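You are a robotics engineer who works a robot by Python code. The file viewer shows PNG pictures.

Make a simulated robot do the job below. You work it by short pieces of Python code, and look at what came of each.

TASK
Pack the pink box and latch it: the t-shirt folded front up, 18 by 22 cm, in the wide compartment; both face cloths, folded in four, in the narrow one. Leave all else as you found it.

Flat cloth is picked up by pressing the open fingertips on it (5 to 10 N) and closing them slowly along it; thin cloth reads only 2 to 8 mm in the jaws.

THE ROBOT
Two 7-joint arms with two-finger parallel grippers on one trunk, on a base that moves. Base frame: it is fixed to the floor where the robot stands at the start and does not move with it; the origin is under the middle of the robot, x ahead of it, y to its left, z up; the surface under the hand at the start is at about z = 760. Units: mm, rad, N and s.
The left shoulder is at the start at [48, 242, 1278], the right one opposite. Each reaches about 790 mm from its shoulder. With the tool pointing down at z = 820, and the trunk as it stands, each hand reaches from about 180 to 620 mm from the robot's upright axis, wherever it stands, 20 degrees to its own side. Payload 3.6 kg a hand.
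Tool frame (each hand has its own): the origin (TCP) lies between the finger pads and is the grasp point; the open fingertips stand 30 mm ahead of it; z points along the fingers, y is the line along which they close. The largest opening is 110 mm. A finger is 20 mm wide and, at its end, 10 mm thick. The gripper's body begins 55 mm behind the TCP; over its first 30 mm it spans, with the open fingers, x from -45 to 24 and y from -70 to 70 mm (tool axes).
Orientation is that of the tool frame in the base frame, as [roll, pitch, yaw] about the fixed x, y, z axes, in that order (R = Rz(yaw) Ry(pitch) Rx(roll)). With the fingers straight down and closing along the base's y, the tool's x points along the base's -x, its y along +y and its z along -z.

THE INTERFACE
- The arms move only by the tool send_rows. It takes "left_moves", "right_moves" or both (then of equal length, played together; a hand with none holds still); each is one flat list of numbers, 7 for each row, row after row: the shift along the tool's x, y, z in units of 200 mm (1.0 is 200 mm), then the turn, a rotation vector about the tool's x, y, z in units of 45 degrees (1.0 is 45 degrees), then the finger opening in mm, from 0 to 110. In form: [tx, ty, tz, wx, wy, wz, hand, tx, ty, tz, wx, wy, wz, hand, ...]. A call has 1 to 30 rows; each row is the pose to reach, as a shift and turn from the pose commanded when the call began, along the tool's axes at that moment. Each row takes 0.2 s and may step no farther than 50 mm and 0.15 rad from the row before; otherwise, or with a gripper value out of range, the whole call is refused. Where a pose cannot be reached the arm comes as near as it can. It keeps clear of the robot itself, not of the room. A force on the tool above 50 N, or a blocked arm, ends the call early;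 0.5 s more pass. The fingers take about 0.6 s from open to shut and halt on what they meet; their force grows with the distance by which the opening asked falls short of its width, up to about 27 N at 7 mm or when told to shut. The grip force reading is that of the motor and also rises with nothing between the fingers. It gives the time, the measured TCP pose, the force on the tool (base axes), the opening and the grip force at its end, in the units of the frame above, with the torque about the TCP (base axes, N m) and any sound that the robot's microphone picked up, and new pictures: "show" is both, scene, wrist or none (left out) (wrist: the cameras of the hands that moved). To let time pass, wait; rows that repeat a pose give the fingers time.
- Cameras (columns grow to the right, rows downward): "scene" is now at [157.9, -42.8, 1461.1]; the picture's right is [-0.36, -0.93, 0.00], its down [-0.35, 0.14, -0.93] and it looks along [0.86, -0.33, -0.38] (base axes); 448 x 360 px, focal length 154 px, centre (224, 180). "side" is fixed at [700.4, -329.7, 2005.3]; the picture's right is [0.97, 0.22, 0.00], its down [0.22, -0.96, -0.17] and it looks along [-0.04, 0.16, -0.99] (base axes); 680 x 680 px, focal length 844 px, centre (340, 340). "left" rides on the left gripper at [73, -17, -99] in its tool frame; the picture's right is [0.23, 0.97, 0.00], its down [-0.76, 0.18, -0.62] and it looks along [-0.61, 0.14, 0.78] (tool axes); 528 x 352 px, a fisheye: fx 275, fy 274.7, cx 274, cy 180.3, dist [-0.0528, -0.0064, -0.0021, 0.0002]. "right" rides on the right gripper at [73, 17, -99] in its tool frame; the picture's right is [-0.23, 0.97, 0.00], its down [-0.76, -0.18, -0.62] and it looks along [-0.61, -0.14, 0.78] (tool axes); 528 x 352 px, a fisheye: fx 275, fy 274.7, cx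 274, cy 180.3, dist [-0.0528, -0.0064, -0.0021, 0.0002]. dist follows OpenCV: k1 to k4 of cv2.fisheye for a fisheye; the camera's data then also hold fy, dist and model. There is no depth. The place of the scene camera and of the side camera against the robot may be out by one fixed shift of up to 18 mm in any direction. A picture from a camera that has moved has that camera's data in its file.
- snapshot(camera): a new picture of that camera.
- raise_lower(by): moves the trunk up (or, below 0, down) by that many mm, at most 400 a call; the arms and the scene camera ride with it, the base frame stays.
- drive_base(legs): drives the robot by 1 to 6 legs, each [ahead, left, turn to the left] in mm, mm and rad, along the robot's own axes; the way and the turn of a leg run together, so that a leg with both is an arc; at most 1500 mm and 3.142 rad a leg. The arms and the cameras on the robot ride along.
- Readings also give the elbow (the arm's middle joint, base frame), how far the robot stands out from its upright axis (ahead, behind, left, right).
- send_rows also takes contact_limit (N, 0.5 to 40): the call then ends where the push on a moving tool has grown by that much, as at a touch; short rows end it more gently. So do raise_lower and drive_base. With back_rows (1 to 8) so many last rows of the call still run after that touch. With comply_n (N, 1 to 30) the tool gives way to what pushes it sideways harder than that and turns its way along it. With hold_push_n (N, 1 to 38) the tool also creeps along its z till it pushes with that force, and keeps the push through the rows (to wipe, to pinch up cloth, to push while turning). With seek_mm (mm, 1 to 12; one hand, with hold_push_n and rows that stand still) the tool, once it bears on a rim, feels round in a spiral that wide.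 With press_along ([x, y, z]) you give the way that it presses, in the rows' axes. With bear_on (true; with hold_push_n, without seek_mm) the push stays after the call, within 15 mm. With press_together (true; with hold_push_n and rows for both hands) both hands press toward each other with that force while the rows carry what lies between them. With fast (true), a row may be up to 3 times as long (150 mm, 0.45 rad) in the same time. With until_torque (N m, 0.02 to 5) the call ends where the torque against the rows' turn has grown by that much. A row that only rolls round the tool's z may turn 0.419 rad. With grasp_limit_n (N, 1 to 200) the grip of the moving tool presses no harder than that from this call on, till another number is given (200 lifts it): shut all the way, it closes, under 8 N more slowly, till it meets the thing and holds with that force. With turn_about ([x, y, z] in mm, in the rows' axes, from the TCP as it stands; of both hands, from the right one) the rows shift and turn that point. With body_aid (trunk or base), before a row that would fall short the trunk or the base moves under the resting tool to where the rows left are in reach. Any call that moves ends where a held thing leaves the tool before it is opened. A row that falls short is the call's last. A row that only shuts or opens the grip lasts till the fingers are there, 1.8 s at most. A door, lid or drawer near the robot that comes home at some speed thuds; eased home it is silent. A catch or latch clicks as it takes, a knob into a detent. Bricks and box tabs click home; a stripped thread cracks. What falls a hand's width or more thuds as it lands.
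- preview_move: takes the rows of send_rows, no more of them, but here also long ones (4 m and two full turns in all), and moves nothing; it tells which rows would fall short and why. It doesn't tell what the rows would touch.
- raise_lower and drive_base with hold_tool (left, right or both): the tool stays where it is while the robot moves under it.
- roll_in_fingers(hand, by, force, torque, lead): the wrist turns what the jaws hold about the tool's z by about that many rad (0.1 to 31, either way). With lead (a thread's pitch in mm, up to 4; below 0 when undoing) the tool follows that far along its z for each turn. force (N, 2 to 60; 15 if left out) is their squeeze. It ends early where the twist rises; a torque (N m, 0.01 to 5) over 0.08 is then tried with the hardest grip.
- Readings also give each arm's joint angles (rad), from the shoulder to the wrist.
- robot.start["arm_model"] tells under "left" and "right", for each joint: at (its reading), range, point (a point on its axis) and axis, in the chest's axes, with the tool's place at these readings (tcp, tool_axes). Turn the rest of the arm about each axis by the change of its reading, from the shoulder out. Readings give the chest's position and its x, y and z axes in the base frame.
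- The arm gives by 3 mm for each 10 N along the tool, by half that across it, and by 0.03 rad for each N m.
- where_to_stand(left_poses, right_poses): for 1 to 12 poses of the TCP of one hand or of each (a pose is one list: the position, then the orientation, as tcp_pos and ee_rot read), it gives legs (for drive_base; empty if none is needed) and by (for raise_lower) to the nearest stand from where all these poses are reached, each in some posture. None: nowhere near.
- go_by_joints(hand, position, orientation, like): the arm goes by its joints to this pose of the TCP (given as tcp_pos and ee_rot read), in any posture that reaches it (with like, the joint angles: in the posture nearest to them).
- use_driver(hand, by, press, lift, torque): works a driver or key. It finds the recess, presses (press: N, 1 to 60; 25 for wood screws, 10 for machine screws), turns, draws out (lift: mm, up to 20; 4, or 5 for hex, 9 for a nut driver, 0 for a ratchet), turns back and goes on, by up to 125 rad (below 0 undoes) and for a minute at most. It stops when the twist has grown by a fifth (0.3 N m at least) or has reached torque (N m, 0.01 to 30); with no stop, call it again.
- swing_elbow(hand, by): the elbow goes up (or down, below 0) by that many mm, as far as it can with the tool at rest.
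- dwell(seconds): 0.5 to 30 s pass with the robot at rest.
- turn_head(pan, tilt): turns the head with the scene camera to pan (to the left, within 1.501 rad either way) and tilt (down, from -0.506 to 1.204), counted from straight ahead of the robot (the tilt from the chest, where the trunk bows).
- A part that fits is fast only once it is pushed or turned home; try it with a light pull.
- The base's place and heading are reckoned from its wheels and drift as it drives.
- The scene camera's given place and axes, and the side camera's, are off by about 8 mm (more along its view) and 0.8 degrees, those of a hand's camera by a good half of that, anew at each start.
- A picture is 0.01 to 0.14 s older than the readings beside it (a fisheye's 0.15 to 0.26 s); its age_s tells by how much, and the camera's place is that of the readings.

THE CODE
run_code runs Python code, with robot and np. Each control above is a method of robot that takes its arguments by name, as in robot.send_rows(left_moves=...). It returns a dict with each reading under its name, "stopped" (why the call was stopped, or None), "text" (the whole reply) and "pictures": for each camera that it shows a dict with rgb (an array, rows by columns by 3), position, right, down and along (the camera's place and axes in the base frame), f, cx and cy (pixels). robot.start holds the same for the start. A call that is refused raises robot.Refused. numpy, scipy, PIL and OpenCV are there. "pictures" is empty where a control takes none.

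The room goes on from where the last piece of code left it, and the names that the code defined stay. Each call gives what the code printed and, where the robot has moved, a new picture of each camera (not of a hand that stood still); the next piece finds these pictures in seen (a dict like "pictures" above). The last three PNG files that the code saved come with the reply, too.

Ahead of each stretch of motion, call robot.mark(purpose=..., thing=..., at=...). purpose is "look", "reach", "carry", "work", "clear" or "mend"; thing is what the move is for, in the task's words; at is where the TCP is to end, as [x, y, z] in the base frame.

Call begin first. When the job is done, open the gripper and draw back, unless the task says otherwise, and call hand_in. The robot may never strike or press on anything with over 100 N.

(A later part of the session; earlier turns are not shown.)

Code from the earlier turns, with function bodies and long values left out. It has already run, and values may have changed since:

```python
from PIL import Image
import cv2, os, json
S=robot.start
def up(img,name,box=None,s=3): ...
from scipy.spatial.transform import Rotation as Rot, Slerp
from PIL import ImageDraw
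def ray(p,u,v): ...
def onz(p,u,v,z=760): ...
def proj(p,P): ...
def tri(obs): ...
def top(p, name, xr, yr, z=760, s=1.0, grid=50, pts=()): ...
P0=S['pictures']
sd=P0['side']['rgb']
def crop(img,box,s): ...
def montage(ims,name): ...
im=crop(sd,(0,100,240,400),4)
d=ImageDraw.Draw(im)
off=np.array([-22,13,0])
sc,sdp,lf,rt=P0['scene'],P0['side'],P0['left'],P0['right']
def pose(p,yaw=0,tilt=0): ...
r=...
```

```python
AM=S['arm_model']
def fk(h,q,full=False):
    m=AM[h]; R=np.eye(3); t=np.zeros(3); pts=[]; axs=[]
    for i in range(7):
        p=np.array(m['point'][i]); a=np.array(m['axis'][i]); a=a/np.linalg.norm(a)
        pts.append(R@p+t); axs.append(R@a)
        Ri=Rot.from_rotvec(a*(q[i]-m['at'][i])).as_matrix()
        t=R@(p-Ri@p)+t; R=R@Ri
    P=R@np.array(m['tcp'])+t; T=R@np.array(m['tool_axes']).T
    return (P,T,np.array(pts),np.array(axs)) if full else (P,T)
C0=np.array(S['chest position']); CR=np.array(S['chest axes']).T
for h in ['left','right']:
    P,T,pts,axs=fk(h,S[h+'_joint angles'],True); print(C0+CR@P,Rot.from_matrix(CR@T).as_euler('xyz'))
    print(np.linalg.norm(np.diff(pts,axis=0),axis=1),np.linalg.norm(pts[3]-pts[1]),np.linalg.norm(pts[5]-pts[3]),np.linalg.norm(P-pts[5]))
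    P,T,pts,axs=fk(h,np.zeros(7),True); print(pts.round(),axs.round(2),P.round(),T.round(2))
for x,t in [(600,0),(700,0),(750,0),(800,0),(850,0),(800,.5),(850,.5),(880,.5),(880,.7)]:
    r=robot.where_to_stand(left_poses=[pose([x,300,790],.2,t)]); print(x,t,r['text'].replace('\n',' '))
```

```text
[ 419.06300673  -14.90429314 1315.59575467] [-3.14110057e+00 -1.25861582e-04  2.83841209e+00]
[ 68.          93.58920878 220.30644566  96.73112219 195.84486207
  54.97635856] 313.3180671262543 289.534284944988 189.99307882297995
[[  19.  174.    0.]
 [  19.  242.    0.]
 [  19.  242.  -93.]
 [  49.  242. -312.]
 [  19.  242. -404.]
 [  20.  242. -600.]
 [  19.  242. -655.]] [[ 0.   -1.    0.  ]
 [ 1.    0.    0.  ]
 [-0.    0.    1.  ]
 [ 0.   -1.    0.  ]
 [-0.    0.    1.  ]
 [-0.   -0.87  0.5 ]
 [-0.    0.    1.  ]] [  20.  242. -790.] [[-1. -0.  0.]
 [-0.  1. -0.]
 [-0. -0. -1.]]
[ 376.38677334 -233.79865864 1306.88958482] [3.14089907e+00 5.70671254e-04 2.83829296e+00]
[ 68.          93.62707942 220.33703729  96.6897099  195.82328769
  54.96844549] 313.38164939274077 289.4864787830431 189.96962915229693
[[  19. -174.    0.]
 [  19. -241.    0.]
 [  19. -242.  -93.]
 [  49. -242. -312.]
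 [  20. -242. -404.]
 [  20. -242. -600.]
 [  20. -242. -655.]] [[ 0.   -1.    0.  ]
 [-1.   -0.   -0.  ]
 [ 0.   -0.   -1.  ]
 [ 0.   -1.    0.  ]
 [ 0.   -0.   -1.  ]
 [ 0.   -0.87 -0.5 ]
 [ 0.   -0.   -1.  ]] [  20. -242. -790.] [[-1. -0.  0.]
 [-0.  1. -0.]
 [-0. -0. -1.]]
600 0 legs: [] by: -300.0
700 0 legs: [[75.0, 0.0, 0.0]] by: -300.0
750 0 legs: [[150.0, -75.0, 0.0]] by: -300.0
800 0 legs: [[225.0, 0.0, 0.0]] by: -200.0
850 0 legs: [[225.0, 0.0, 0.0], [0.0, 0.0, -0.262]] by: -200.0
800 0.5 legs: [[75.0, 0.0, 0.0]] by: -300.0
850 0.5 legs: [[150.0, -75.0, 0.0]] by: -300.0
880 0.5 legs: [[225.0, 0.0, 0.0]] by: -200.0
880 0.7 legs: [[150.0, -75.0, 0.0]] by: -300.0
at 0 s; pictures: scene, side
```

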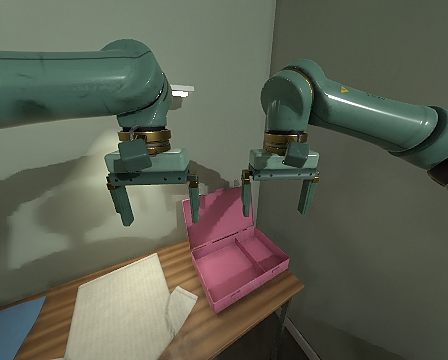

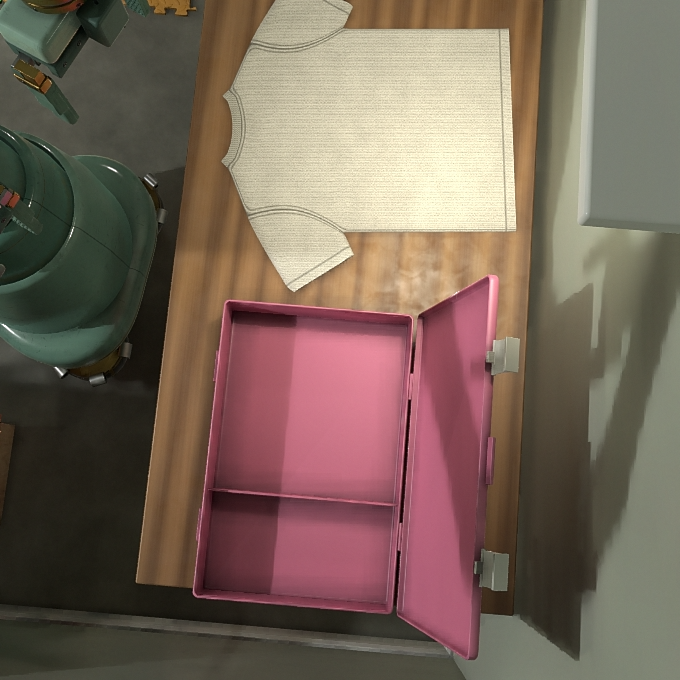

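```python
robot.mark(purpose="look",thing="t-shirt",at=[420,-13,1315])
r=robot.turn_head(pan=0.45,tilt=0.8); print(r['text'])
last=r
p=r['pictures']['scene']; P1=p
up(p['rgb'],'a.png',s=3)
top(p,'b.png',(-100,1100),(-600,1000),s=1)
for uv in [(0,1215),(900,1292)]: print(onz(sdp,uv[0]/2,uv[1]/2,0))
```

```text
t: 1.5
left_tcp_pos: [420.5, -13.3, 1315.7]
left_ee_rot: [3.141, 0.0, 2.837]
left_force: [-0.4, 0.1, 1.4]
left_moment: [0.02, -0.01, 0.03]
left_opening: 109.7
left_gripper_force: 0.0
left_joint angles: [2.227, 0.113, -1.613, 1.349, 2.862, -2.126, 1.695]
left_elbow: [310.0, 247.7, 1447.9]
right_tcp_pos: [376.7, -233.5, 1305.5]
right_ee_rot: [3.141, -0.001, 2.84]
right_force: [0.3, -0.1, -0.3]
right_moment: [-0.05, -0.03, 0.04]
right_opening: 110.0
right_gripper_force: 0.0
right_joint angles: [2.26, 0.885, -1.604, 1.909, -1.915, 2.342, -2.615]
right_elbow: [231.3, -463.9, 1401.2]
trunk travel left (down, up): [-392.0, 371.0]
robot x, y, heading: [-1.5, -1.8, -0.001]
stands out: [477.0, 316.0, 309.0, 530.0]
chest position: [28.6, -0.5, 1279.7]
chest axes: [[0.997, 0.0, -0.0779], [0.0, 1.0, 0.0001], [0.0779, -0.0001, 0.997]]
head pan, tilt: [0.45, 0.799]
[   5.61628933 -775.47477773    0.        ]
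[1025.09164464 -626.56552392    0.        ]
at 2 s; pictures: scene, side, a.png, b.png
```

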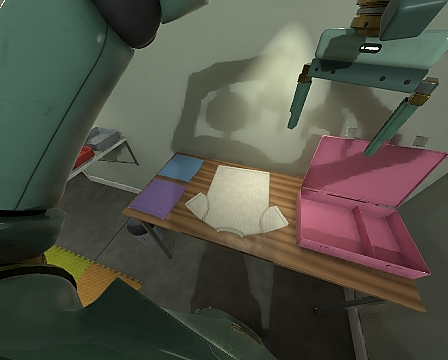

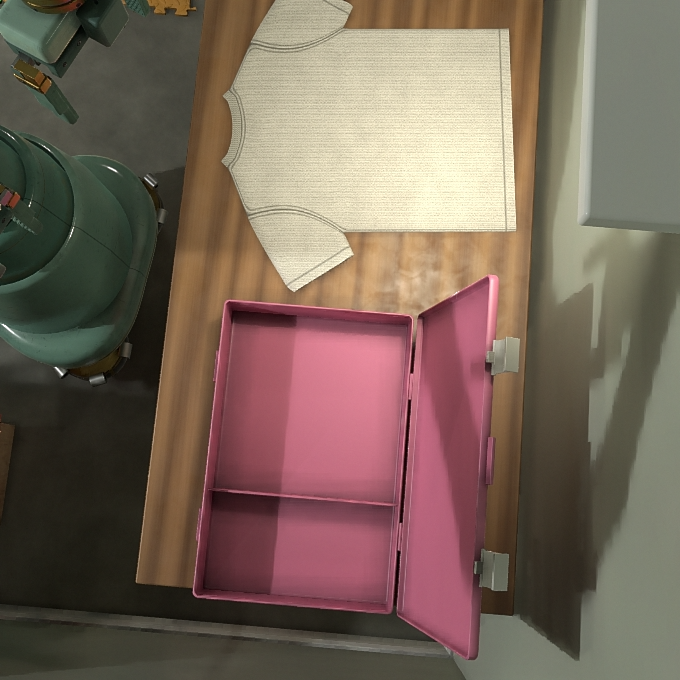

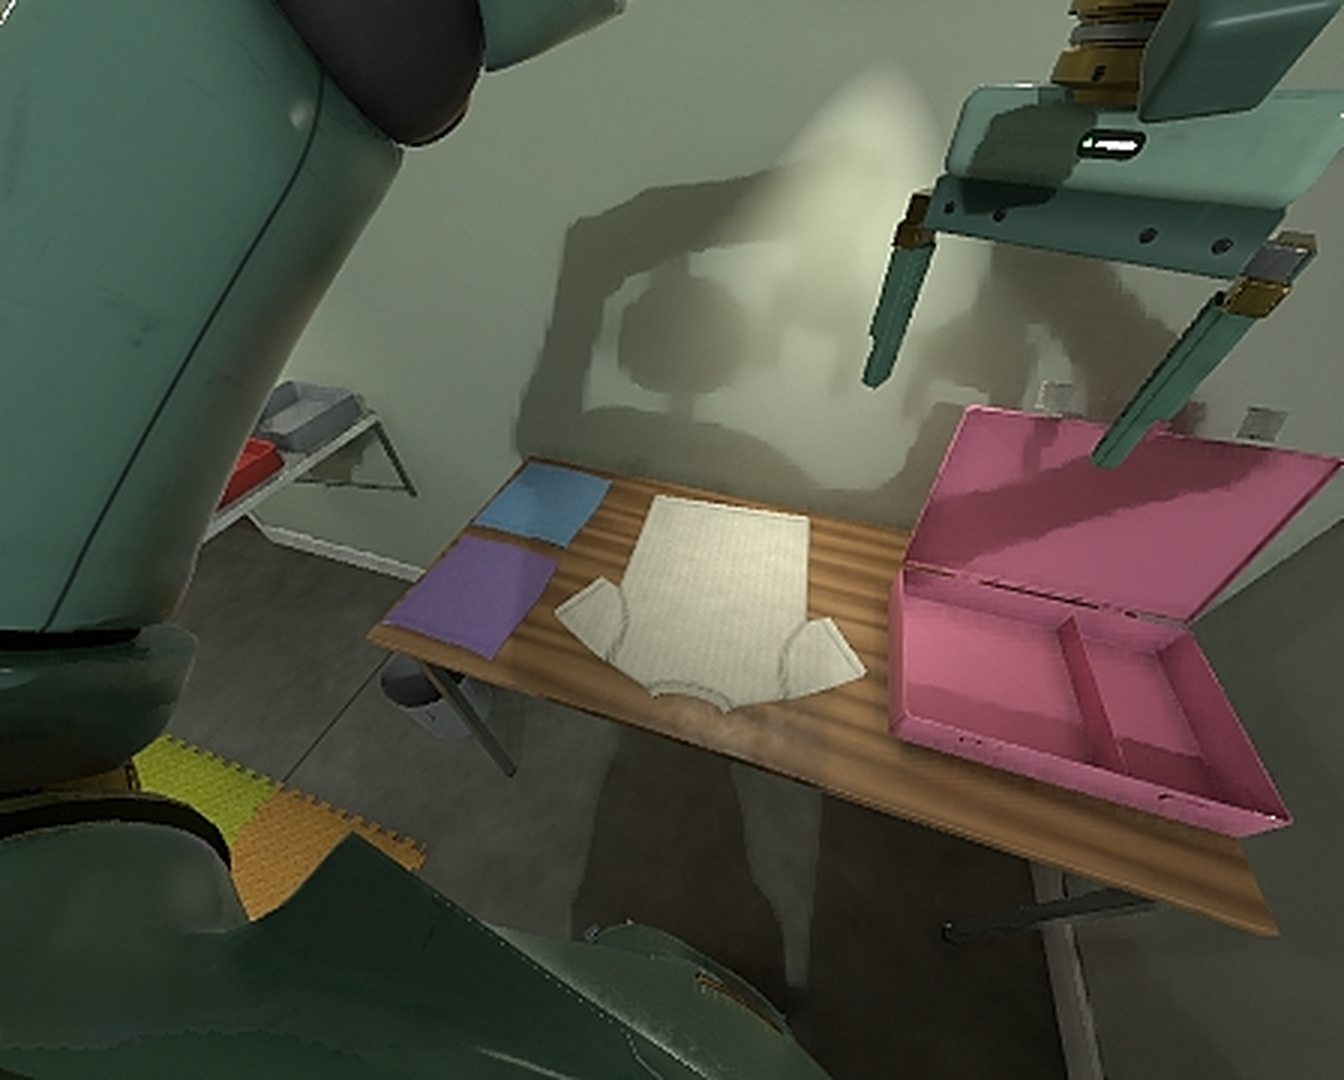

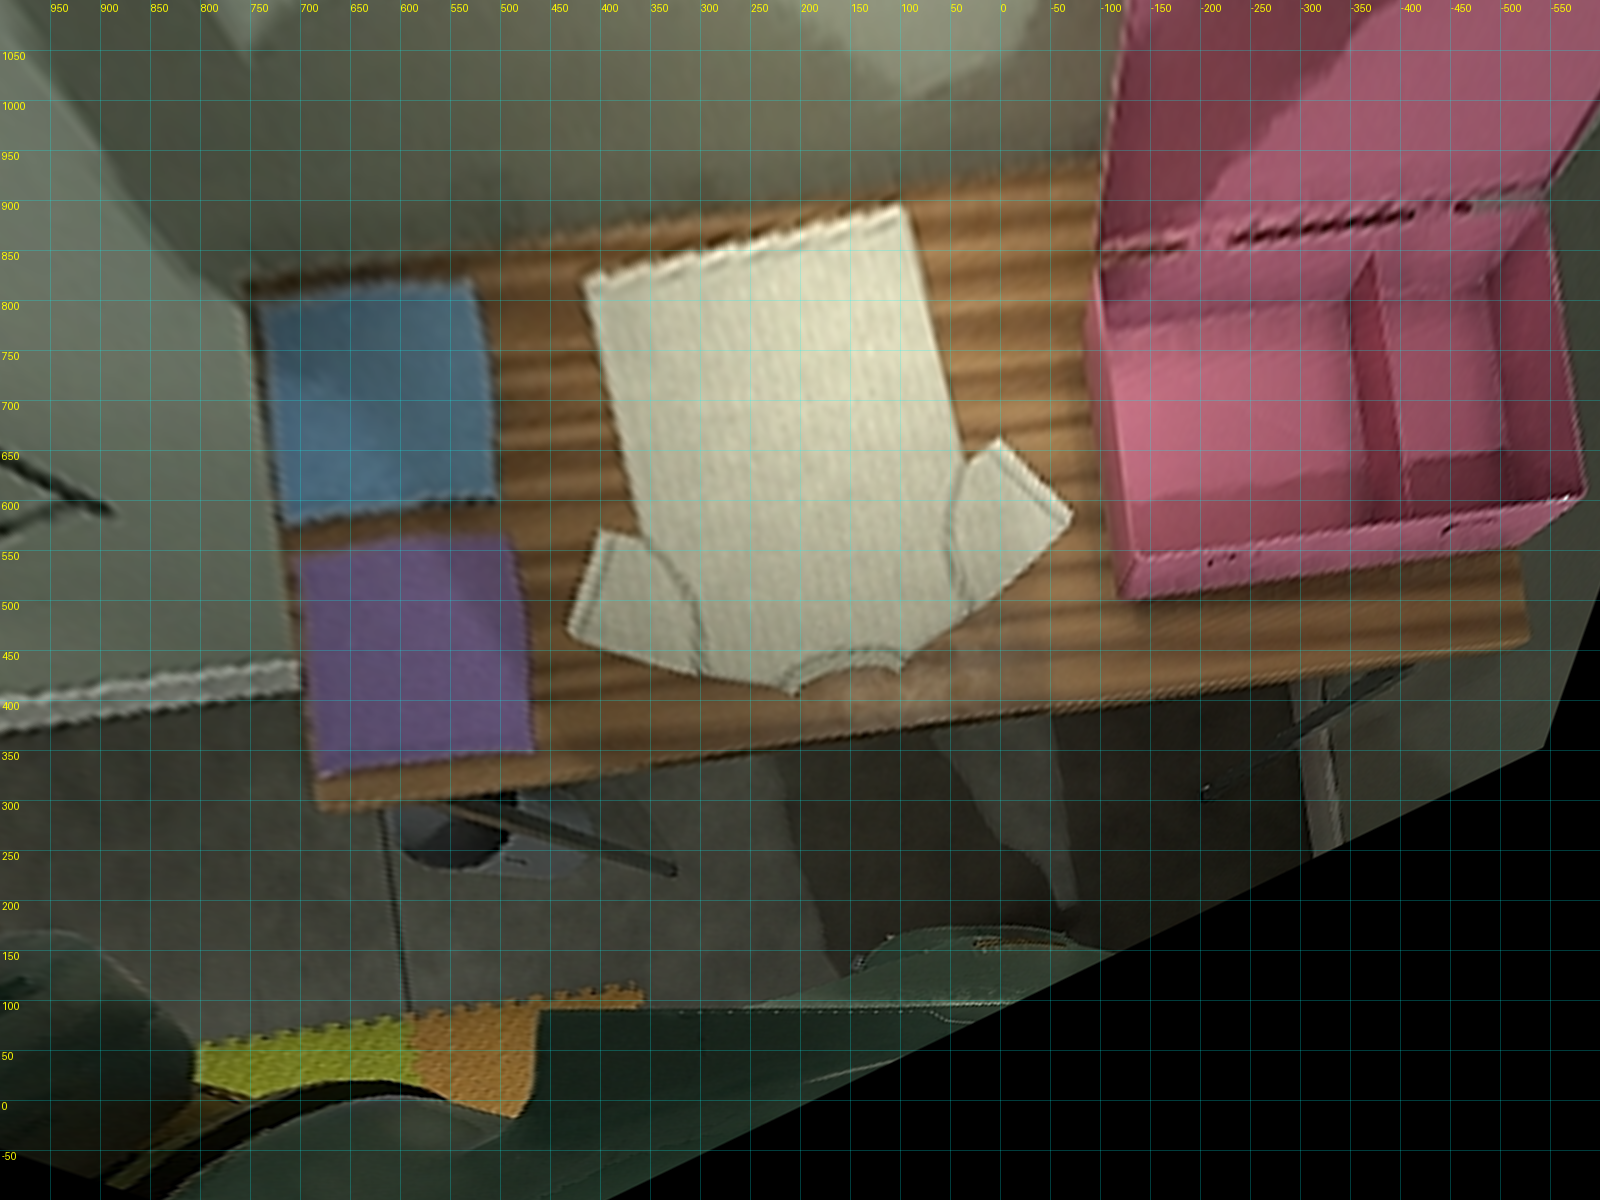

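```python
from scipy.optimize import least_squares
def Rz(a): return Rot.from_euler('z',a).as_matrix()
def Ry(a): return Rot.from_euler('y',a).as_matrix()
def Rx(a): return Rot.from_euler('x',a).as_matrix()
D0=np.diag([-1.,1,-1]); rad=np.radians
# shirt frame
SO=np.array([418.,151,0]); SA=rad(12.8); ZT=760.
def sh(u,v,z=0): return SO+Rz(SA)@np.array([u,v,0.])+[0,0,ZT+z]
def ori(yaw,pitch=0,roll=0,spin=0):
    # pitch>0: fingers point forward (+u); roll>0: fingers point to the left (+v)
    return Rz(yaw)@Rx(roll)@Ry(-pitch)@Rz(spin)@D0
def tip2tcp(tip,R): return np.asarray(tip,float)-30*R[:,2]
def chest(x,y,th,dz):
    return np.array([x,y,0])+Rz(th)@np.array([30.1,1.3,1279.7+dz]), Rz(th)@CR
def ik(h,P,R,ch,q0,w=0.02):
    c,Rc=ch; Pl=Rc.T@(P-c); Rl=Rc.T@R; rg=np.array(AM[h]['range']); q=np.clip(np.array(q0,float),rg[:,0]+.02,rg[:,1]-.02)
    for it in range(60):
        p,T,pts,ax=fk(h,q,True); e=np.r_[(Pl-p)/300,Rot.from_matrix(Rl@T.T).as_rotvec()]
        if np.linalg.norm(e)<1e-3: break
        J=np.vstack([np.cross(ax,p-pts).T/300,ax.T]); free=np.ones(7,bool)
        for _ in range(3):
            Jf=J*free; dq=Jf.T@np.linalg.solve(Jf@Jf.T+1e-3*np.eye(6),e); n=np.abs(dq).max()
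            if n>.2: dq*=.2/n
            bad=((q+dq<rg[:,0]+.02)|(q+dq>rg[:,1]-.02))&free
            if not bad.any(): break
            free&=~bad
        q=np.clip(q+dq,rg[:,0]+.02,rg[:,1]-.02)
    return q,np.linalg.norm(e[:3])*300+np.linalg.norm(e[3:])*100,c+pts@Rc.T
def segd(a,b,c,d):
    t=np.linspace(0,1,12)[:,None]; A=a+(b-a)*t; B=c+(d-c)*t
    return np.linalg.norm(A[:,None]-B[None],axis=2).min()
def interp(a,b,n):
    sl=Slerp([0,1],Rot.from_matrix([a[1],b[1]]))
    return [(a[0]+(b[0]-a[0])*t,sl(t).as_matrix()) for t in np.linspace(0,1,n+1)[1:]]
def simulate(ch,Ls,Rs,q0,n=6,verbose=True):
    q=dict(q0); cur={}
    for h in q:
        p,T=fk(h,q[h]); cur[h]=(ch[0]+ch[1]@p,ch[1]@T)
    for k in range(max(len(Ls),len(Rs))):
        tg={'left':Ls[k] if k<len(Ls) else cur['left'],'right':Rs[k] if k<len(Rs) else cur['right']}
        seq={h:interp(cur[h],tg[h],n) for h in q}; md=1e9; er={}; pp={}
        for i in range(n):
            for h in q:
                q[h],er[h],pts=ik(h,*seq[h][i],ch,q[h]); pp[h]=[pts[1],pts[3],pts[5],seq[h][i][0]]
            md=min(md,min(segd(pp['left'][a],pp['left'][a+1],pp['right'][b],pp['right'][b+1]) for a in range(3) for b in range(3)))
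        cur=tg
        if verbose: print(k,'gap %.0f'%md,' | '.join('%s err %.0f q %s elb %s'%(h[0],er[h],np.round(q[h],2),pp[h][1].round()) for h in q))
    return q
np.set_printoptions(suppress=True,linewidth=220,precision=3)
def SP(u,v,z,pitch=0,roll=0,spin=0,yaw=0):
    R=ori(SA+rad(yaw),rad(pitch),rad(roll),rad(spin)); return (tip2tcp(sh(u,v,z),R),R)
q0={h:np.array(last[h+'_joint angles']) for h in ['left','right']}
for dz in (-180,):
  for th in (-35,):
    for sgn,v0 in ((1,170),(-1,-40)):
        b=sh(-265,v0); ch=chest(b[0],b[1],SA+rad(th),dz); print('stand',b.round(),'edge dist',((385-0.1425*b[1])-b[0])*.99)
        Ls=[SP(428,sgn*138,80,22),SP(428,sgn*138,0,22),SP(428,sgn*90,35,22,sgn*10),SP(428,sgn*40,8,22,sgn*25)]
        Rs=[SP(118,sgn*230,80,10*(sgn>0)),SP(118,sgn*230,0,10*(sgn>0)),SP(118,sgn*90,110,10,sgn*10),SP(118,-sgn*50,8,10,sgn*30)]
        q0=simulate(ch,Ls,Rs,q0)
```

```text
stand [122. 258. 760.] edge dist 224.04051996439068
0 gap 204 l err 0 q [ 1.68  0.88 -1.79  1.5   1.66 -1.5   1.76] elb [ 549.  586. 1099.] | r err 81 q [ 1.49 -0.33 -1.61  1.52 -2.38  1.73 -2.29] elb [ 380.   32. 1019.]
1 gap 216 l err 0 q [ 1.52  0.83 -1.82  1.41  1.51 -1.32  1.74] elb [ 552.  573. 1063.] | r err 64 q [ 1.19 -0.33 -1.64  1.48 -2.7   1.73 -2.47] elb [363.  39. 971.]
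2 gap 209 l err 0 q [ 1.6   0.59 -1.84  1.21  1.68 -1.59  1.78] elb [ 570.  499. 1077.] | r err 0 q [ 1.48 -0.08 -1.46  1.63 -2.36  1.77 -2.6 ] elb [ 380.  -48. 1049.]
3 gap 228 l err 0 q [ 1.47  0.1  -1.87  0.47  1.74 -1.72  1.55] elb [ 545.  352. 1034.] | r err 0 q [ 1.42  0.35 -1.71  1.52 -1.67  1.09 -2.97] elb [ 318. -169. 1026.]
stand [168.  53. 760.] edge dist 206.87011829262147
0 gap 245 l err 0 q [ 1.66  0.67 -1.78  1.32  1.69 -1.52  1.78] elb [ 614.  320. 1096.] | r err 0 q [ 1.81 -0.02 -1.89  1.48 -1.81  1.51 -2.75] elb [ 422. -273. 1140.]
1 gap 245 l err 0 q [ 1.52  0.62 -1.8   1.22  1.55 -1.34  1.75] elb [ 613.  307. 1056.] | r err 0 q [ 1.65 -0.05 -1.97  1.41 -1.89  1.39 -2.7 ] elb [ 427. -265. 1089.]
2 gap 214 l err 0 q [ 1.55  0.91 -1.75  1.5   1.51 -1.22  1.72] elb [ 590.  390. 1072.] | r err 0 q [ 1.7  -0.38 -1.66  1.43 -2.35  1.91 -2.56] elb [ 436. -162. 1110.]
3 gap 209 l err 0 q [ 1.4   1.15 -1.7   1.59  1.42 -0.78  1.51] elb [ 547.  456. 1057.] | r err 174 q [ 1.38 -0.38 -1.74  1.48 -2.66  1.95 -2.58] elb [ 429. -160. 1033.]
at 2 s; pictures: none, as the robot has not moved
```

```python
def wmargin(h,W,ch):
    s=1 if h=='left' else -1
    w=ch[1].T@(W-ch[0])-np.array([19.4,s*241.7,0]); w=w*[1,s,1]; d=np.linalg.norm(w)
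    m1=600-d
    if d>602: return m1
    a=(313.3**2-289.5**2+d*d)/(2*d); rr=np.sqrt(max(313.3**2-a*a,0)); n=w/d
    ey=a*n[1]+rr*np.sqrt(1-n[1]**2)
    return min(m1,(ey+145)*.5)
def wrist(p): return p[0]-190*p[1][:,2]
def stand(v0,ed):
    f=lambda u:((385-0.1425*sh(u,v0)[1])-sh(u,v0)[0])*.99
    u=(ed-f(0))/(f(1)-f(0)); return sh(u,v0)
def foldposes(sgn,pf,pn,rf,rn):
    F=[SP(420,sgn*138,0,pf),SP(420,sgn*90,35,pf,sgn*rf/2),SP(420,sgn*35,8,pf,sgn*rf)]
    N=[SP(118,sgn*230,0,pn),SP(118,sgn*90,110,pn,sgn*rn/2),SP(118,-sgn*55,8,pn,sgn*rn)]
    return F,N
for sgn in (1,-1):
  for far in ('left','right'):
    near='right' if far=='left' else 'left'
    for pf,pn,rf,rn in ((20,0,0,20),(20,20,0,20),(25,20,15,30),(30,20,25,35)):
        F,N=foldposes(sgn,pf,pn,rf,rn); best=[]
        for v0 in range(-350,351,20):
            for th in range(-50,51,5):
                b=stand(v0,190); ch=chest(b[0],b[1],SA+rad(th),-220)
                m=min([wmargin(far,wrist(p),ch) for p in F]+[wmargin(near,wrist(p),ch) for p in N]); best.append((round(m),v0,th))
        print(sgn,far,(pf,pn,rf,rn),sorted(best)[::-1][:4])
```

```text
1 left (20, 0, 0, 20) [(20, 350, -45), (20, 250, -30), (19, 310, -40), (19, 290, -35)]
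1 left (20, 20, 0, 20) [(34, 330, -45), (32, 350, -50), (30, 270, -35), (28, 290, -40)]
1 left (25, 20, 15, 30) [(23, 330, -50), (19, 270, -40), (18, 290, -45), (18, 250, -35)]
1 left (30, 20, 25, 35) [(15, 310, -50), (15, 290, -45), (12, 230, -35), (11, 250, -40)]
1 right (20, 0, 0, 20) [(-3, 90, 15), (-5, 110, 10), (-5, 10, 40), (-7, 130, 5)]
1 right (20, 20, 0, 20) [(0, -110, 35), (-3, 170, 5), (-3, -130, 40), (-3, -170, 45)]
1 right (25, 20, 15, 30) [(-4, 110, 15), (-5, 90, 25), (-5, -130, 35), (-6, 150, 0)]
1 right (30, 20, 25, 35) [(-3, 90, 15), (-4, 130, 0), (-4, 70, 25), (-4, 50, 35)]
-1 left (20, 0, 0, 20) [(-4, 130, -35), (-4, -10, -40), (-5, 190, -45), (-6, 170, -40)]
-1 left (20, 20, 0, 20) [(9, 170, -45), (8, 150, -40), (7, 210, -50), (7, 190, -50)]
-1 left (25, 20, 15, 30) [(6, 190, -45), (4, 210, -50), (3, 170, -40), (1, 230, -50)]
-1 left (30, 20, 25, 35) [(7, 230, -50), (3, 210, -45), (3, 150, -35), (2, 170, -40)]
-1 right (20, 0, 0, 20) [(3, -170, 20), (2, -110, 10), (2, -210, 25), (1, -270, 35)]
-1 right (20, 20, 0, 20) [(13, -250, 35), (12, -310, 45), (10, -190, 25), (10, -230, 30)]
-1 right (25, 20, 15, 30) [(5, -230, 35), (2, -150, 20), (2, -170, 25), (2, -290, 45)]
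-1 right (30, 20, 25, 35) [(-1, -190, 30), (-1, -250, 40), (-2, -170, 25), (-2, -270, 45)]
at 2 s; pictures: none, as the robot has not moved
```

```python
print(P1['position'])
for uv in [(301,362),(323,431),(252,700),(197,760),(122,744),(180,310),(250,330),(300,400),(290,540),(230,690),(130,735),(30,680)]:
    q=onz(sdp,uv[0]/2,uv[1]/2,110)+[27,-17,0]; q2=onz(sdp,uv[0]/2,uv[1]/2,200)+[27,-17,0]; print(uv,q.round(),np.hypot(*q[:2]).round(),q2.round())
for uv in [(392,20),(380,30),(305,25)]: print('mat',(onz(sdp,uv[0]/2,uv[1]/2,5)+[27,-17,0]).round())
print('mat',onz(P1,425/3,862/3,5).round(),'legL',onz(P1,511/3,773/3,0).round(),'legR',onz(P1,948/3,932/3,0).round(), 'bin',onz(P1,462/3,738/3,0).round(),onz(P1,490/3,700/3,0).round())
top(sdp,'a.png',(-100,400),(-450,450),z=120,s=1.2)
```

```text
[ 137.1   43.6 1415.2]
(301, 362) [135. 238. 110.] 274.0 [163. 210. 200.]
(323, 431) [182. 162. 110.] 244.0 [208. 138. 200.]
(252, 700) [ 186. -163.  110.] 248.0 [ 212. -172.  200.]
(197, 760) [ 144. -244.  110.] 283.0 [ 171. -248.  200.]
(122, 744) [  56. -245.  110.] 251.0 [  88. -250.  200.]
(180, 310) [-21. 268. 110.] 269.0 [ 14. 239. 200.]
(250, 330) [ 66. 263. 110.] 271.0 [ 97. 234. 200.]
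(300, 400) [146. 193. 110.] 242.0 [174. 167. 200.]
(290, 540) [179.  27. 110.] 181.0 [205.   9. 200.]
(230, 690) [ 159. -158.  110.] 224.0 [ 186. -167.  200.]
(130, 735) [  62. -233.  110.] 241.0 [  94. -239.  200.]
(30, 680) [ -66. -198.  110.] 209.0 [ -29. -205.  200.]
mat [ 96. 743.   5.]
mat [ 84. 726.   5.]
mat [-12. 711.   5.]
mat [ 69. 709.   5.] legL [333. 652.   0.] legR [ 502. -498.    0.] bin [347. 850.   0.] [477. 856.   0.]
at 2 s; pictures: a.png
```

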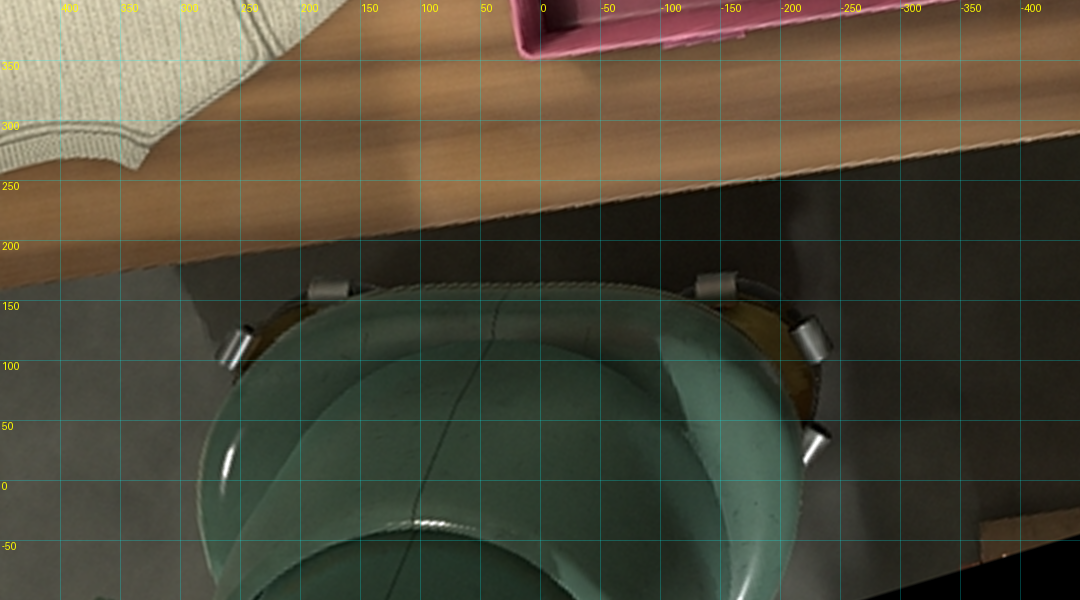

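```python
q0={h:np.array(last[h+'_joint angles']) for h in ['left','right']}
for sgn,v0,th,pf,pn,rf,rn in ((1,245,-37,24,18,10,25),(-1,140,-37,26,20,0,10)):
    b=stand(v0,195); ch=chest(b[0],b[1],SA+rad(th),-220); print('stand',b.round())
    F,N=foldposes(sgn,pf,pn,rf,rn)
    print([round(wmargin('left',wrist(p),ch)) for p in F],[round(wmargin('right',wrist(p),ch)) for p in N])
    q0=simulate(ch,F,N,q0)
```

```text
stand [140. 339. 760.]
[127, 92, 38] [12, 93, 148]
0 gap 199 l err 0 q [ 1.65  0.73 -1.89  1.54  1.56 -1.47  2.02] elb [ 591.  607. 1050.] | r err 0 q [ 1.6  -0.35 -1.83  1.67 -2.42  1.54 -2.12] elb [ 399.  105. 1037.]
1 gap 218 l err 0 q [ 1.7   0.53 -1.88  1.33  1.73 -1.62  2.  ] elb [ 598.  546. 1065.] | r err 0 q [ 1.7   0.22 -1.57  1.95 -2.13  1.46 -2.42] elb [ 353.  -64. 1074.]
2 gap 244 l err 0 q [ 1.61  0.25 -1.87  0.93  1.77 -1.65  1.88] elb [ 586.  459. 1038.] | r err 0 q [ 1.4   0.6  -1.56  1.74 -1.88  1.17 -2.97] elb [ 266. -148.  990.]
stand [155. 235. 760.]
[11, 51, 85] [145, 97, 27]
0 gap 276 l err 0 q [ 1.55  0.07 -1.82  0.62  1.67 -1.42  1.73] elb [ 580.  303. 1019.] | r err 0 q [ 1.56  0.56 -1.75  1.78 -2.26  1.27 -2.83] elb [ 296. -248. 1029.]
1 gap 228 l err 0 q [ 1.66  0.32 -1.84  1.05  1.69 -1.51  1.92] elb [ 607.  377. 1053.] | r err 0 q [ 1.81  0.25 -1.67  1.94 -2.28  1.62 -2.55] elb [ 361. -174. 1105.]
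2 gap 204 l err 0 q [ 1.65  0.5  -1.88  1.29  1.6  -1.46  1.99] elb [ 613.  434. 1049.] | r err 0 q [ 1.65 -0.26 -1.85  1.74 -2.51  1.68 -2.24] elb [ 414.  -28. 1051.]
at 2 s; pictures: none, as the robot has not moved
```

```python
def brief(r):
    global last
    last=r
    s='t %.1f stopped %s'%(r['t'],r['stopped'])
    for h in ['left','right']:
        s+='\n %s pos %s rot %s F %s open %.1f gf %.1f q %s elb %s'%(h[0],r[h+'_tcp_pos'],r[h+'_ee_rot'],r[h+'_force'],r[h+'_opening'],r[h+'_gripper_force'],np.round(r[h+'_joint angles'],2),np.round(r[h+'_elbow']))
    s+='\n base %s chest %s out %s'%(r['robot x, y, heading'],r['chest position'],r['stands out'])
    for k in r:
        if k not in S: s+='\n %s: %s'%(k,r[k])
    print(s); return r
def leg_to(x,y,th,fr=None):
    x0,y0,t0=fr if fr is not None else last['robot x, y, heading']; d=Rz(-t0)[:2,:2]@np.array([x-x0,y-y0]); a=th-t0
    V=np.eye(2) if abs(a)<1e-4 else np.array([[np.sin(a)/a,-(1-np.cos(a))/a],[(1-np.cos(a))/a,np.sin(a)/a]])
    l=np.linalg.solve(V,d); return [float(l[0]),float(l[1]),float(a)]
b=stand(245,200); print(b,leg_to(b[0],b[1],SA+rad(-37)))
robot.mark(purpose="reach",thing="t-shirt",at=list(map(float,sh(420,138,30))))
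r=brief(robot.raise_lower(by=-220))
r=brief(robot.drive_base(legs=[leg_to(b[0],b[1],SA+rad(-37))]))
```

```text
[134.828 337.908 760.   ] [62.36990413747534, 363.45191759474693, -0.4213696789826278]
t 4.8 stopped None
 l pos [460.0, -14.3, 1057.3] rot [-3.106, -0.097, 2.838] F [0.2, 0.5, -0.2] open 109.7 gf 0.1 q [ 2.28  0.15 -1.47  1.5   2.86 -2.2   1.9 ] elb [ 405.  258. 1186.]
 r pos [376.5, -234.2, 1087.3] rot [3.14, 0.001, 2.84] F [-0.6, 0.1, -0.3] open 110.0 gf 0.0 q [ 2.48  0.98 -1.46  2.15 -1.82  2.4  -2.46] elb [ 278. -487. 1170.]
 base [-1.5, -1.8, -0.001] chest [102.1, 0.2, 1060.2] out [539.0, 316.0, 320.0, 550.0]
 the left hand was carried 39.0 mm aside: 
t 7.2 stopped None
 l pos [550.1, 138.7, 1055.4] rot [-3.108, -0.1, 2.419] F [-1.0, -0.5, 0.3] open 109.7 gf 0.1 q [ 2.27  0.15 -1.47  1.5   2.86 -2.2   1.9 ] elb [ 615.  413. 1183.]
 r pos [385.4, -26.6, 1084.3] rot [3.141, -0.002, 2.416] F [0.2, -1.4, 0.1] open 110.0 gf 0.2 q [ 2.48  0.98 -1.46  2.15 -1.82  2.4  -2.46] elb [ 195. -217. 1172.]
 base [134.3, 341.9, -0.423] chest [230.8, 296.9, 1058.3] out [540.0, 319.0, 318.0, 551.0]
at 7 s; pictures: scene, right, left, side
```

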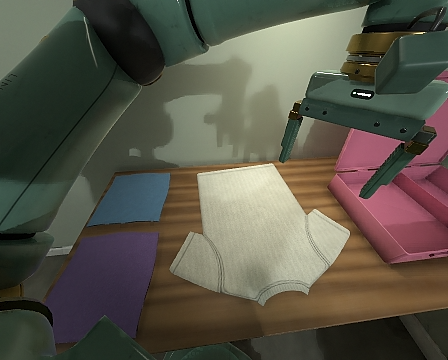

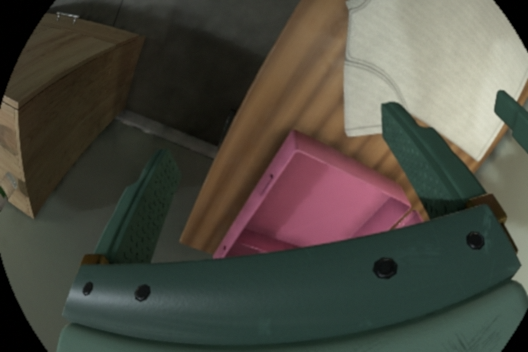

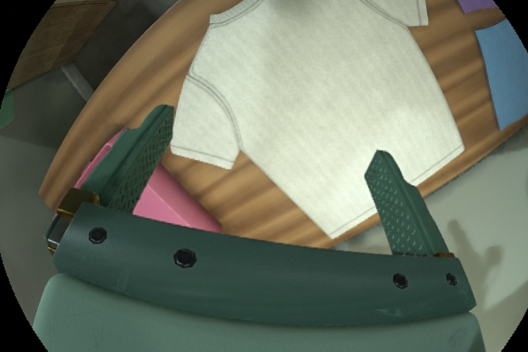

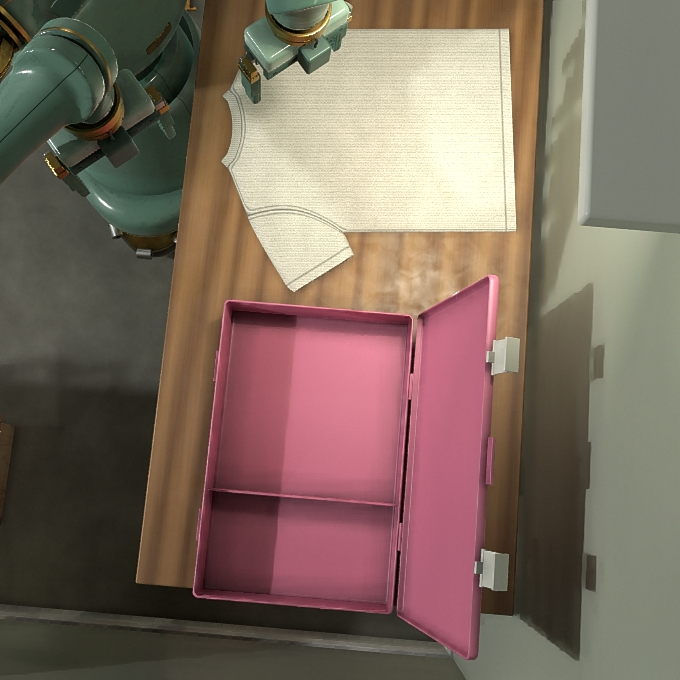

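```python
P2=dict(seen)
print(last['chest axes'],last['trunk travel left (down, up)'])
def topf(p,ur,vr,O=None,A=None,z=None,s=1.0,grid=50,pts=(),name=None):
    O=SO if O is None else O; A=SA if A is None else A; z=ZT+2 if z is None else z
    us=np.arange(ur[1],ur[0],-1/s); vs=np.arange(vr[1],vr[0],-1/s)
    U,V=np.meshgrid(us,vs,indexing='ij'); P=np.stack([O[0]+U*np.cos(A)-V*np.sin(A),O[1]+U*np.sin(A)+V*np.cos(A),np.full_like(U,z)],-1)
    u,v=proj(p,P)
    im=Image.fromarray(cv2.remap(p['rgb'],u.astype(np.float32),v.astype(np.float32),cv2.INTER_CUBIC)); d=ImageDraw.Draw(im,'RGBA')
    if grid:
        for x in np.arange(np.ceil(ur[0]/grid)*grid,ur[1],grid):
            r=(ur[1]-x)*s; d.line([(0,r),(im.width,r)],fill=(0,160,255,70)); d.text((2,r),str(int(x)),fill=(255,255,0,255))
        for y in np.arange(np.ceil(vr[0]/grid)*grid,vr[1],grid):
            c=(vr[1]-y)*s; d.line([(c,0),(c,im.height)],fill=(0,160,255,70)); d.text((c+1,2),str(int(y)),fill=(255,255,0,255))
    for q in pts:
        c=(vr[1]-q[1])*s; r=(ur[1]-q[0])*s; d.ellipse([c-3,r-3,c+3,r+3],outline=(255,0,0,255))
    if name: im.save(name)
    return im
def tosh(P): 
    q=Rz(-SA)@(np.asarray(P,float)-SO); q[2]-=ZT; return q
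montage([topf(P2[k],(-100,550),(-320,320),s=1.2) for k in ['scene','left']],'a.png')
montage([topf(P2[k],(-100,550),(-320,320),s=1.2) for k in ['right','side']],'b.png')
def curch(): return np.array(last['chest position']),np.array(last['chest axes']).T
def curq(): return {h:np.array(last[h+'_joint angles']) for h in ['left','right']}
for sgn,pf,pn,rf,rn in ((1,18,22,25,30),(-1,22,10,25,25)):
    F,N=foldposes(sgn,pf,pn,rf,rn); ch=curch()
    print([round(wmargin('left',wrist(p),ch)) for p in F],[round(wmargin('right',wrist(p),ch)) for p in N])
    simulate(ch,F,N,curq())
print('cabinet',tri([(P2['right'],143,37),(P0['right'],160,0)]), onz(P2['right'],118,119,0))
```

```text
[[0.8755, -0.3906, -0.2844], [0.4077, 0.9131, 0.0009], [0.2594, -0.1167, 0.9587]] [-173.0, 590.0]
[180, 127, 50] [3, 92, 168]
0 gap 201 l err 0 q [ 1.69  0.91 -1.61  1.8   1.63 -1.71  2.11] elb [ 633.  632. 1015.] | r err 41 q [ 1.6  -0.25 -1.74  1.94 -2.77  1.8  -2.13] elb [452.  49. 973.]
1 gap 185 l err 0 q [ 1.82  0.62 -1.69  1.54  1.9  -2.01  2.21] elb [ 658.  543. 1041.] | r err 0 q [ 1.67  0.19 -1.37  2.21 -2.5   1.78 -2.31] elb [ 417.  -85. 1001.]
2 gap 269 l err 0 q [ 1.77  0.25 -1.76  1.04  1.97 -2.14  2.12] elb [ 648.  430. 1021.] | r err 0 q [ 1.27  0.71 -1.25  2.06 -2.16  1.28 -2.83] elb [ 273. -187.  920.]
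[-8, 70, 135] [166, 118, 34]
0 gap 245 l err 5 q [ 1.7  -0.3  -1.52  0.09  1.54 -1.47  1.55] elb [ 578.  305. 1006.] | r err 0 q [ 2.13  0.62 -2.19  1.78 -1.81  1.08 -2.97] elb [ 324. -185. 1109.]
1 gap 190 l err 65 q [ 1.73 -0.23 -0.79  0.09  0.97 -1.45  1.44] elb [ 583.  306. 1035.] | r err 0 q [ 2.42  0.28 -2.05  2.05 -1.87  1.38 -2.53] elb [ 368.  -96. 1205.]
2 gap 123 l err 127 q [ 1.65 -0.1  -0.54  0.09  0.88 -1.25  1.21] elb [ 609.  344. 1014.] | r err 0 q [ 2.25 -0.38 -2.08  1.86 -2.03  1.52 -2.09] elb [ 448.   87. 1146.]
cabinet (array([-112.144, -583.594, -149.308]), [np.float64(128.6695225374444), np.float64(128.6695225374445)]) [ -37.604 -874.771    0.   ]
at 7 s; pictures: a.png, b.png
```

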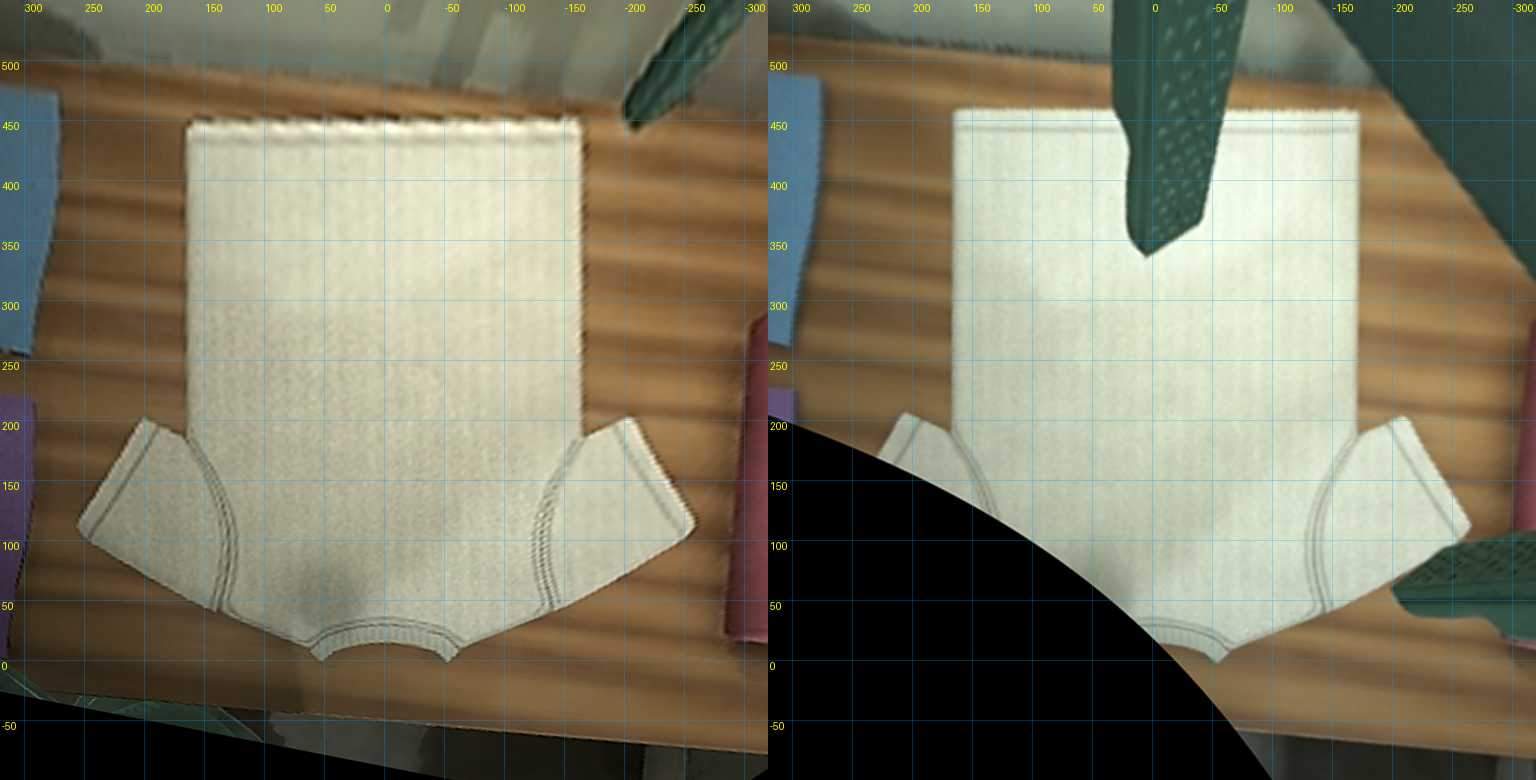

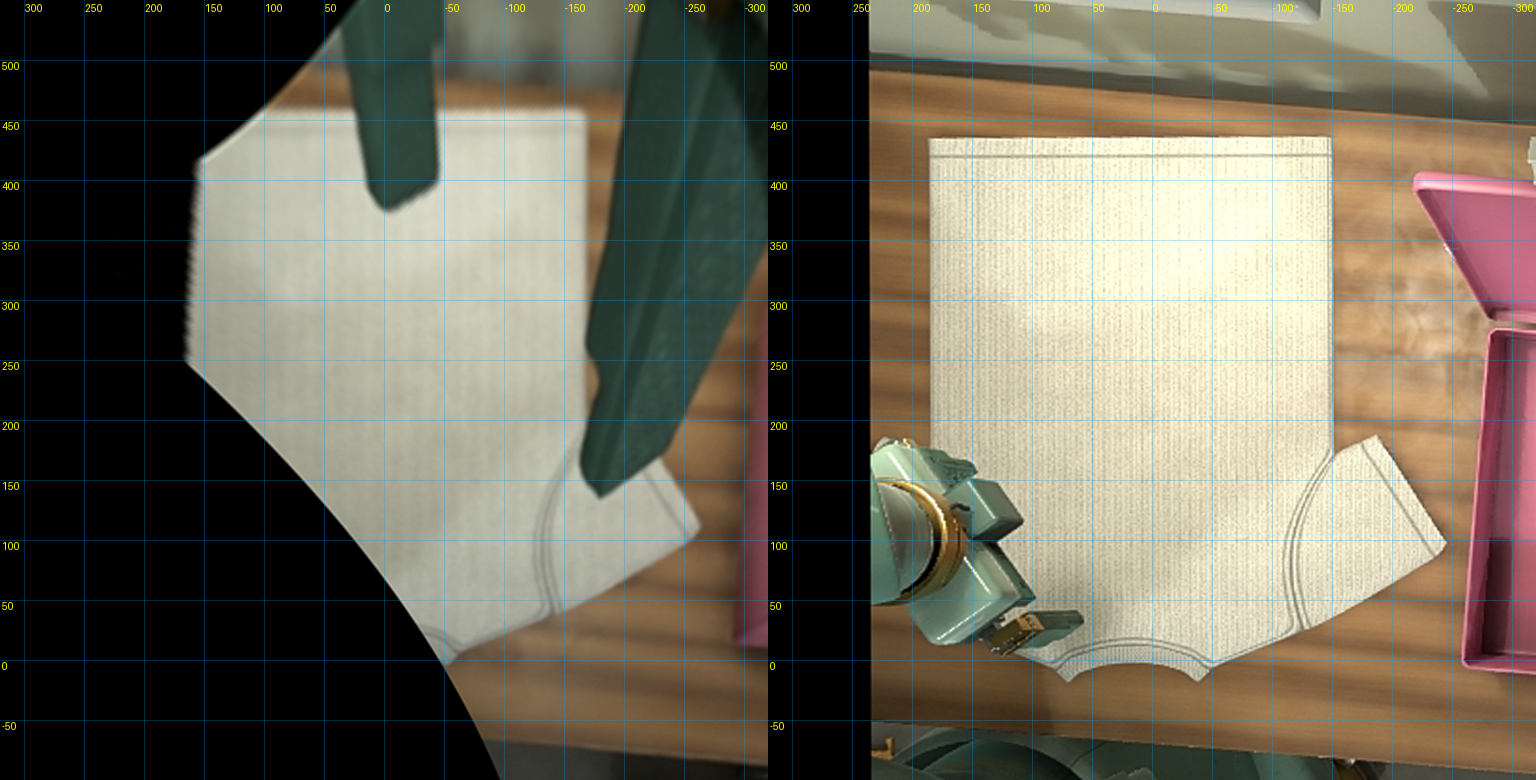

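```python
HN=['left','right']
def cur(h): return np.array(last[h+'_tcp_pos'],float),Rot.from_euler('xyz',last[h+'_ee_rot']).as_matrix()
def rows(h,seq,base=None):
    p0,R0=cur(h) if base is None else base; out=[]
    for p,R,g in seq:
        out+=list(R0.T@(p-p0)/200)+list(Rot.from_matrix(R0.T@R).as_rotvec()/(np.pi/4))+[float(g)]
    return [float(x) for x in out]
def prev(L=None,R=None):
    kw={}
    if L: kw['left_moves']=rows('left',[(a[0],a[1],a[2] if len(a)>2 else 40) for a in L])
    if R: kw['right_moves']=rows('right',[(a[0],a[1],a[2] if len(a)>2 else 40) for a in R])
    r=robot.preview_move(**kw); print(r['text']); return r
bx,by,bt=last['robot x, y, heading']; CB=Rz(-bt)@(curch()[0]-[bx,by,0]); CBR=Rz(-bt)@curch()[1]
def chest2(x,y,th): return np.array([x,y,0])+Rz(th)@CB, Rz(th)@CBR
for sgn in (1,-1):
    for pf,pn,rf,rn in ((15,0,25,35),(20,15,30,35)):
        F,N=foldposes(sgn,pf,pn,rf,rn); best=[]
        for v0 in range(-50,301,20):
            for th in range(-50,11,5):
                b=stand(v0,200); ch=chest2(b[0],b[1],SA+rad(th))
                m=min([wmargin('left',wrist(p),ch) for p in F]+[wmargin('right',wrist(p),ch) for p in N]); best.append((round(m),v0,th))
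        print(sgn,(pf,pn,rf,rn),sorted(best)[::-1][:6])
F,N=foldposes(1,18,22,25,30)
r=prev([SP(420,138,100,18)]+F,[SP(118,230,100,22)]+N)
```

```text
1 (15, 0, 25, 35) [(10, 250, -30), (7, 150, -15), (6, 270, -35), (6, 210, -25), (5, 190, -20), (4, 290, -35)]
1 (20, 15, 30, 35) [(13, 270, -35), (10, 290, -40), (9, 210, -25), (8, 250, -30), (7, 230, -30), (6, 150, -15)]
-1 (15, 0, 25, 35) [(-1, 270, -45), (-1, 210, -35), (-2, 170, -30), (-2, 110, -20), (-3, 230, -40), (-4, 150, -25)]
-1 (20, 15, 30, 35) [(11, 290, -50), (10, 230, -40), (9, 270, -45), (9, 210, -35), (7, 250, -45), (7, 170, -30)]
right hand would fall short: row 1, 2, 3, 4 (row 1: the arm would meet the robot's body; short by 225.0 mm and 0.471 rad; another posture of the arm reaches the last pose; with body_aid the robot looks for a place from which the rows are in reach)
at 7 s; pictures: scene, side
```

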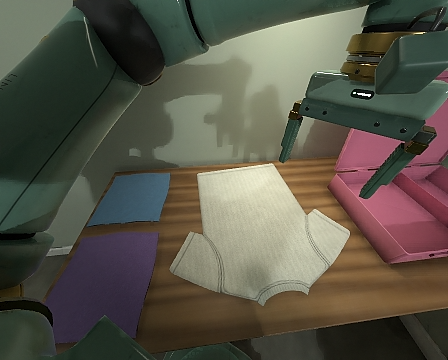

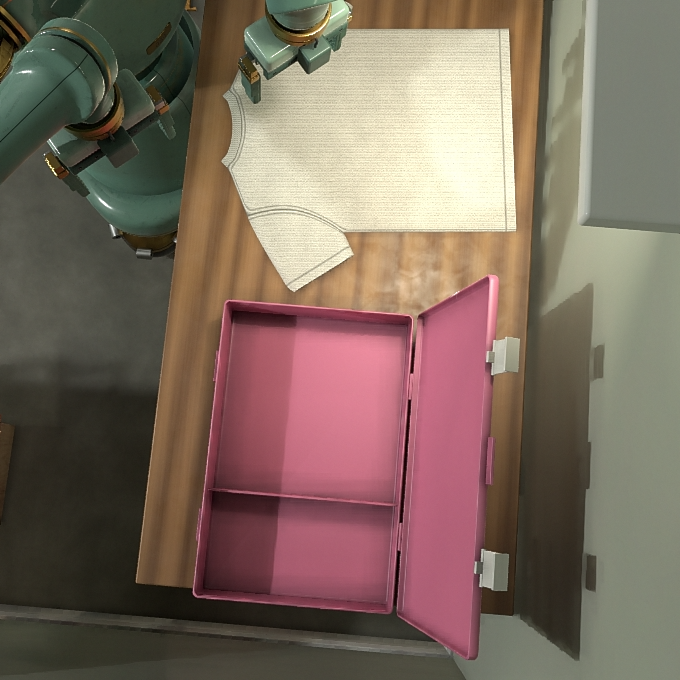

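```python
print(tosh(cur('right')[0]),tosh(cur('left')[0]))
print('--- right fold')
for pf in (24,28):
    F,N=foldposes(-1,pf,10,25,25)
    r=prev([SP(300,-50,130,pf),SP(415,-138,40,pf)]+F,[SP(80,-210,130,10),SP(118,-230,40,10)]+N)
print('--- left fold')
for pn in (0,15,30):
    F,N=foldposes(1,18,pn,25,30)
    r=prev([SP(350,138,150,18),SP(420,138,100,18),SP(420,138,70,18),SP(420,138,50,18)]+F,[SP(118,-50,60,pn),SP(118,50,50,pn),SP(118,120,50,pn),SP(118,180,40,pn)]+N)
```

```text
[ -71.137 -165.964  324.3  ] [126.092 -41.261 295.4  ]
--- right fold
right hand would fall short: row 1, 2 (row 1: joint 7 at its end (1 is at the shoulder); short by 11.0 mm and 0.052 rad; another posture of the arm reaches the last pose; with body_aid the robot looks for a place from which the rows are in reach)
right hand would fall short: row 1, 2 (row 1: joint 7 at its end (1 is at the shoulder); short by 11.0 mm and 0.052 rad; another posture of the arm reaches the last pose; with body_aid the robot looks for a place from which the rows are in reach)
--- left fold
right hand would fall short: row 5, 7 (row 5: joint 2 at its end (1 is at the shoulder); short by 17.0 mm and 0.0 rad; another posture of the arm reaches the last pose; with body_aid the robot looks for a place from which the rows are in reach)
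right hand would fall short: row 4, 5, 6 (row 4: the arm would meet the robot's body; short by 44.0 mm and 0.0 rad; another posture of the arm reaches the last pose; with body_aid the robot looks for a place from which the rows are in reach)
right hand would fall short: row 3, 4, 5, 6 (row 3: the arm would meet the robot's body; short by 28.0 mm and 0.0 rad; another posture of the arm reaches the last pose; with body_aid the robot looks for a place from which the rows are in reach)
at 7 s; pictures: scene, side
```

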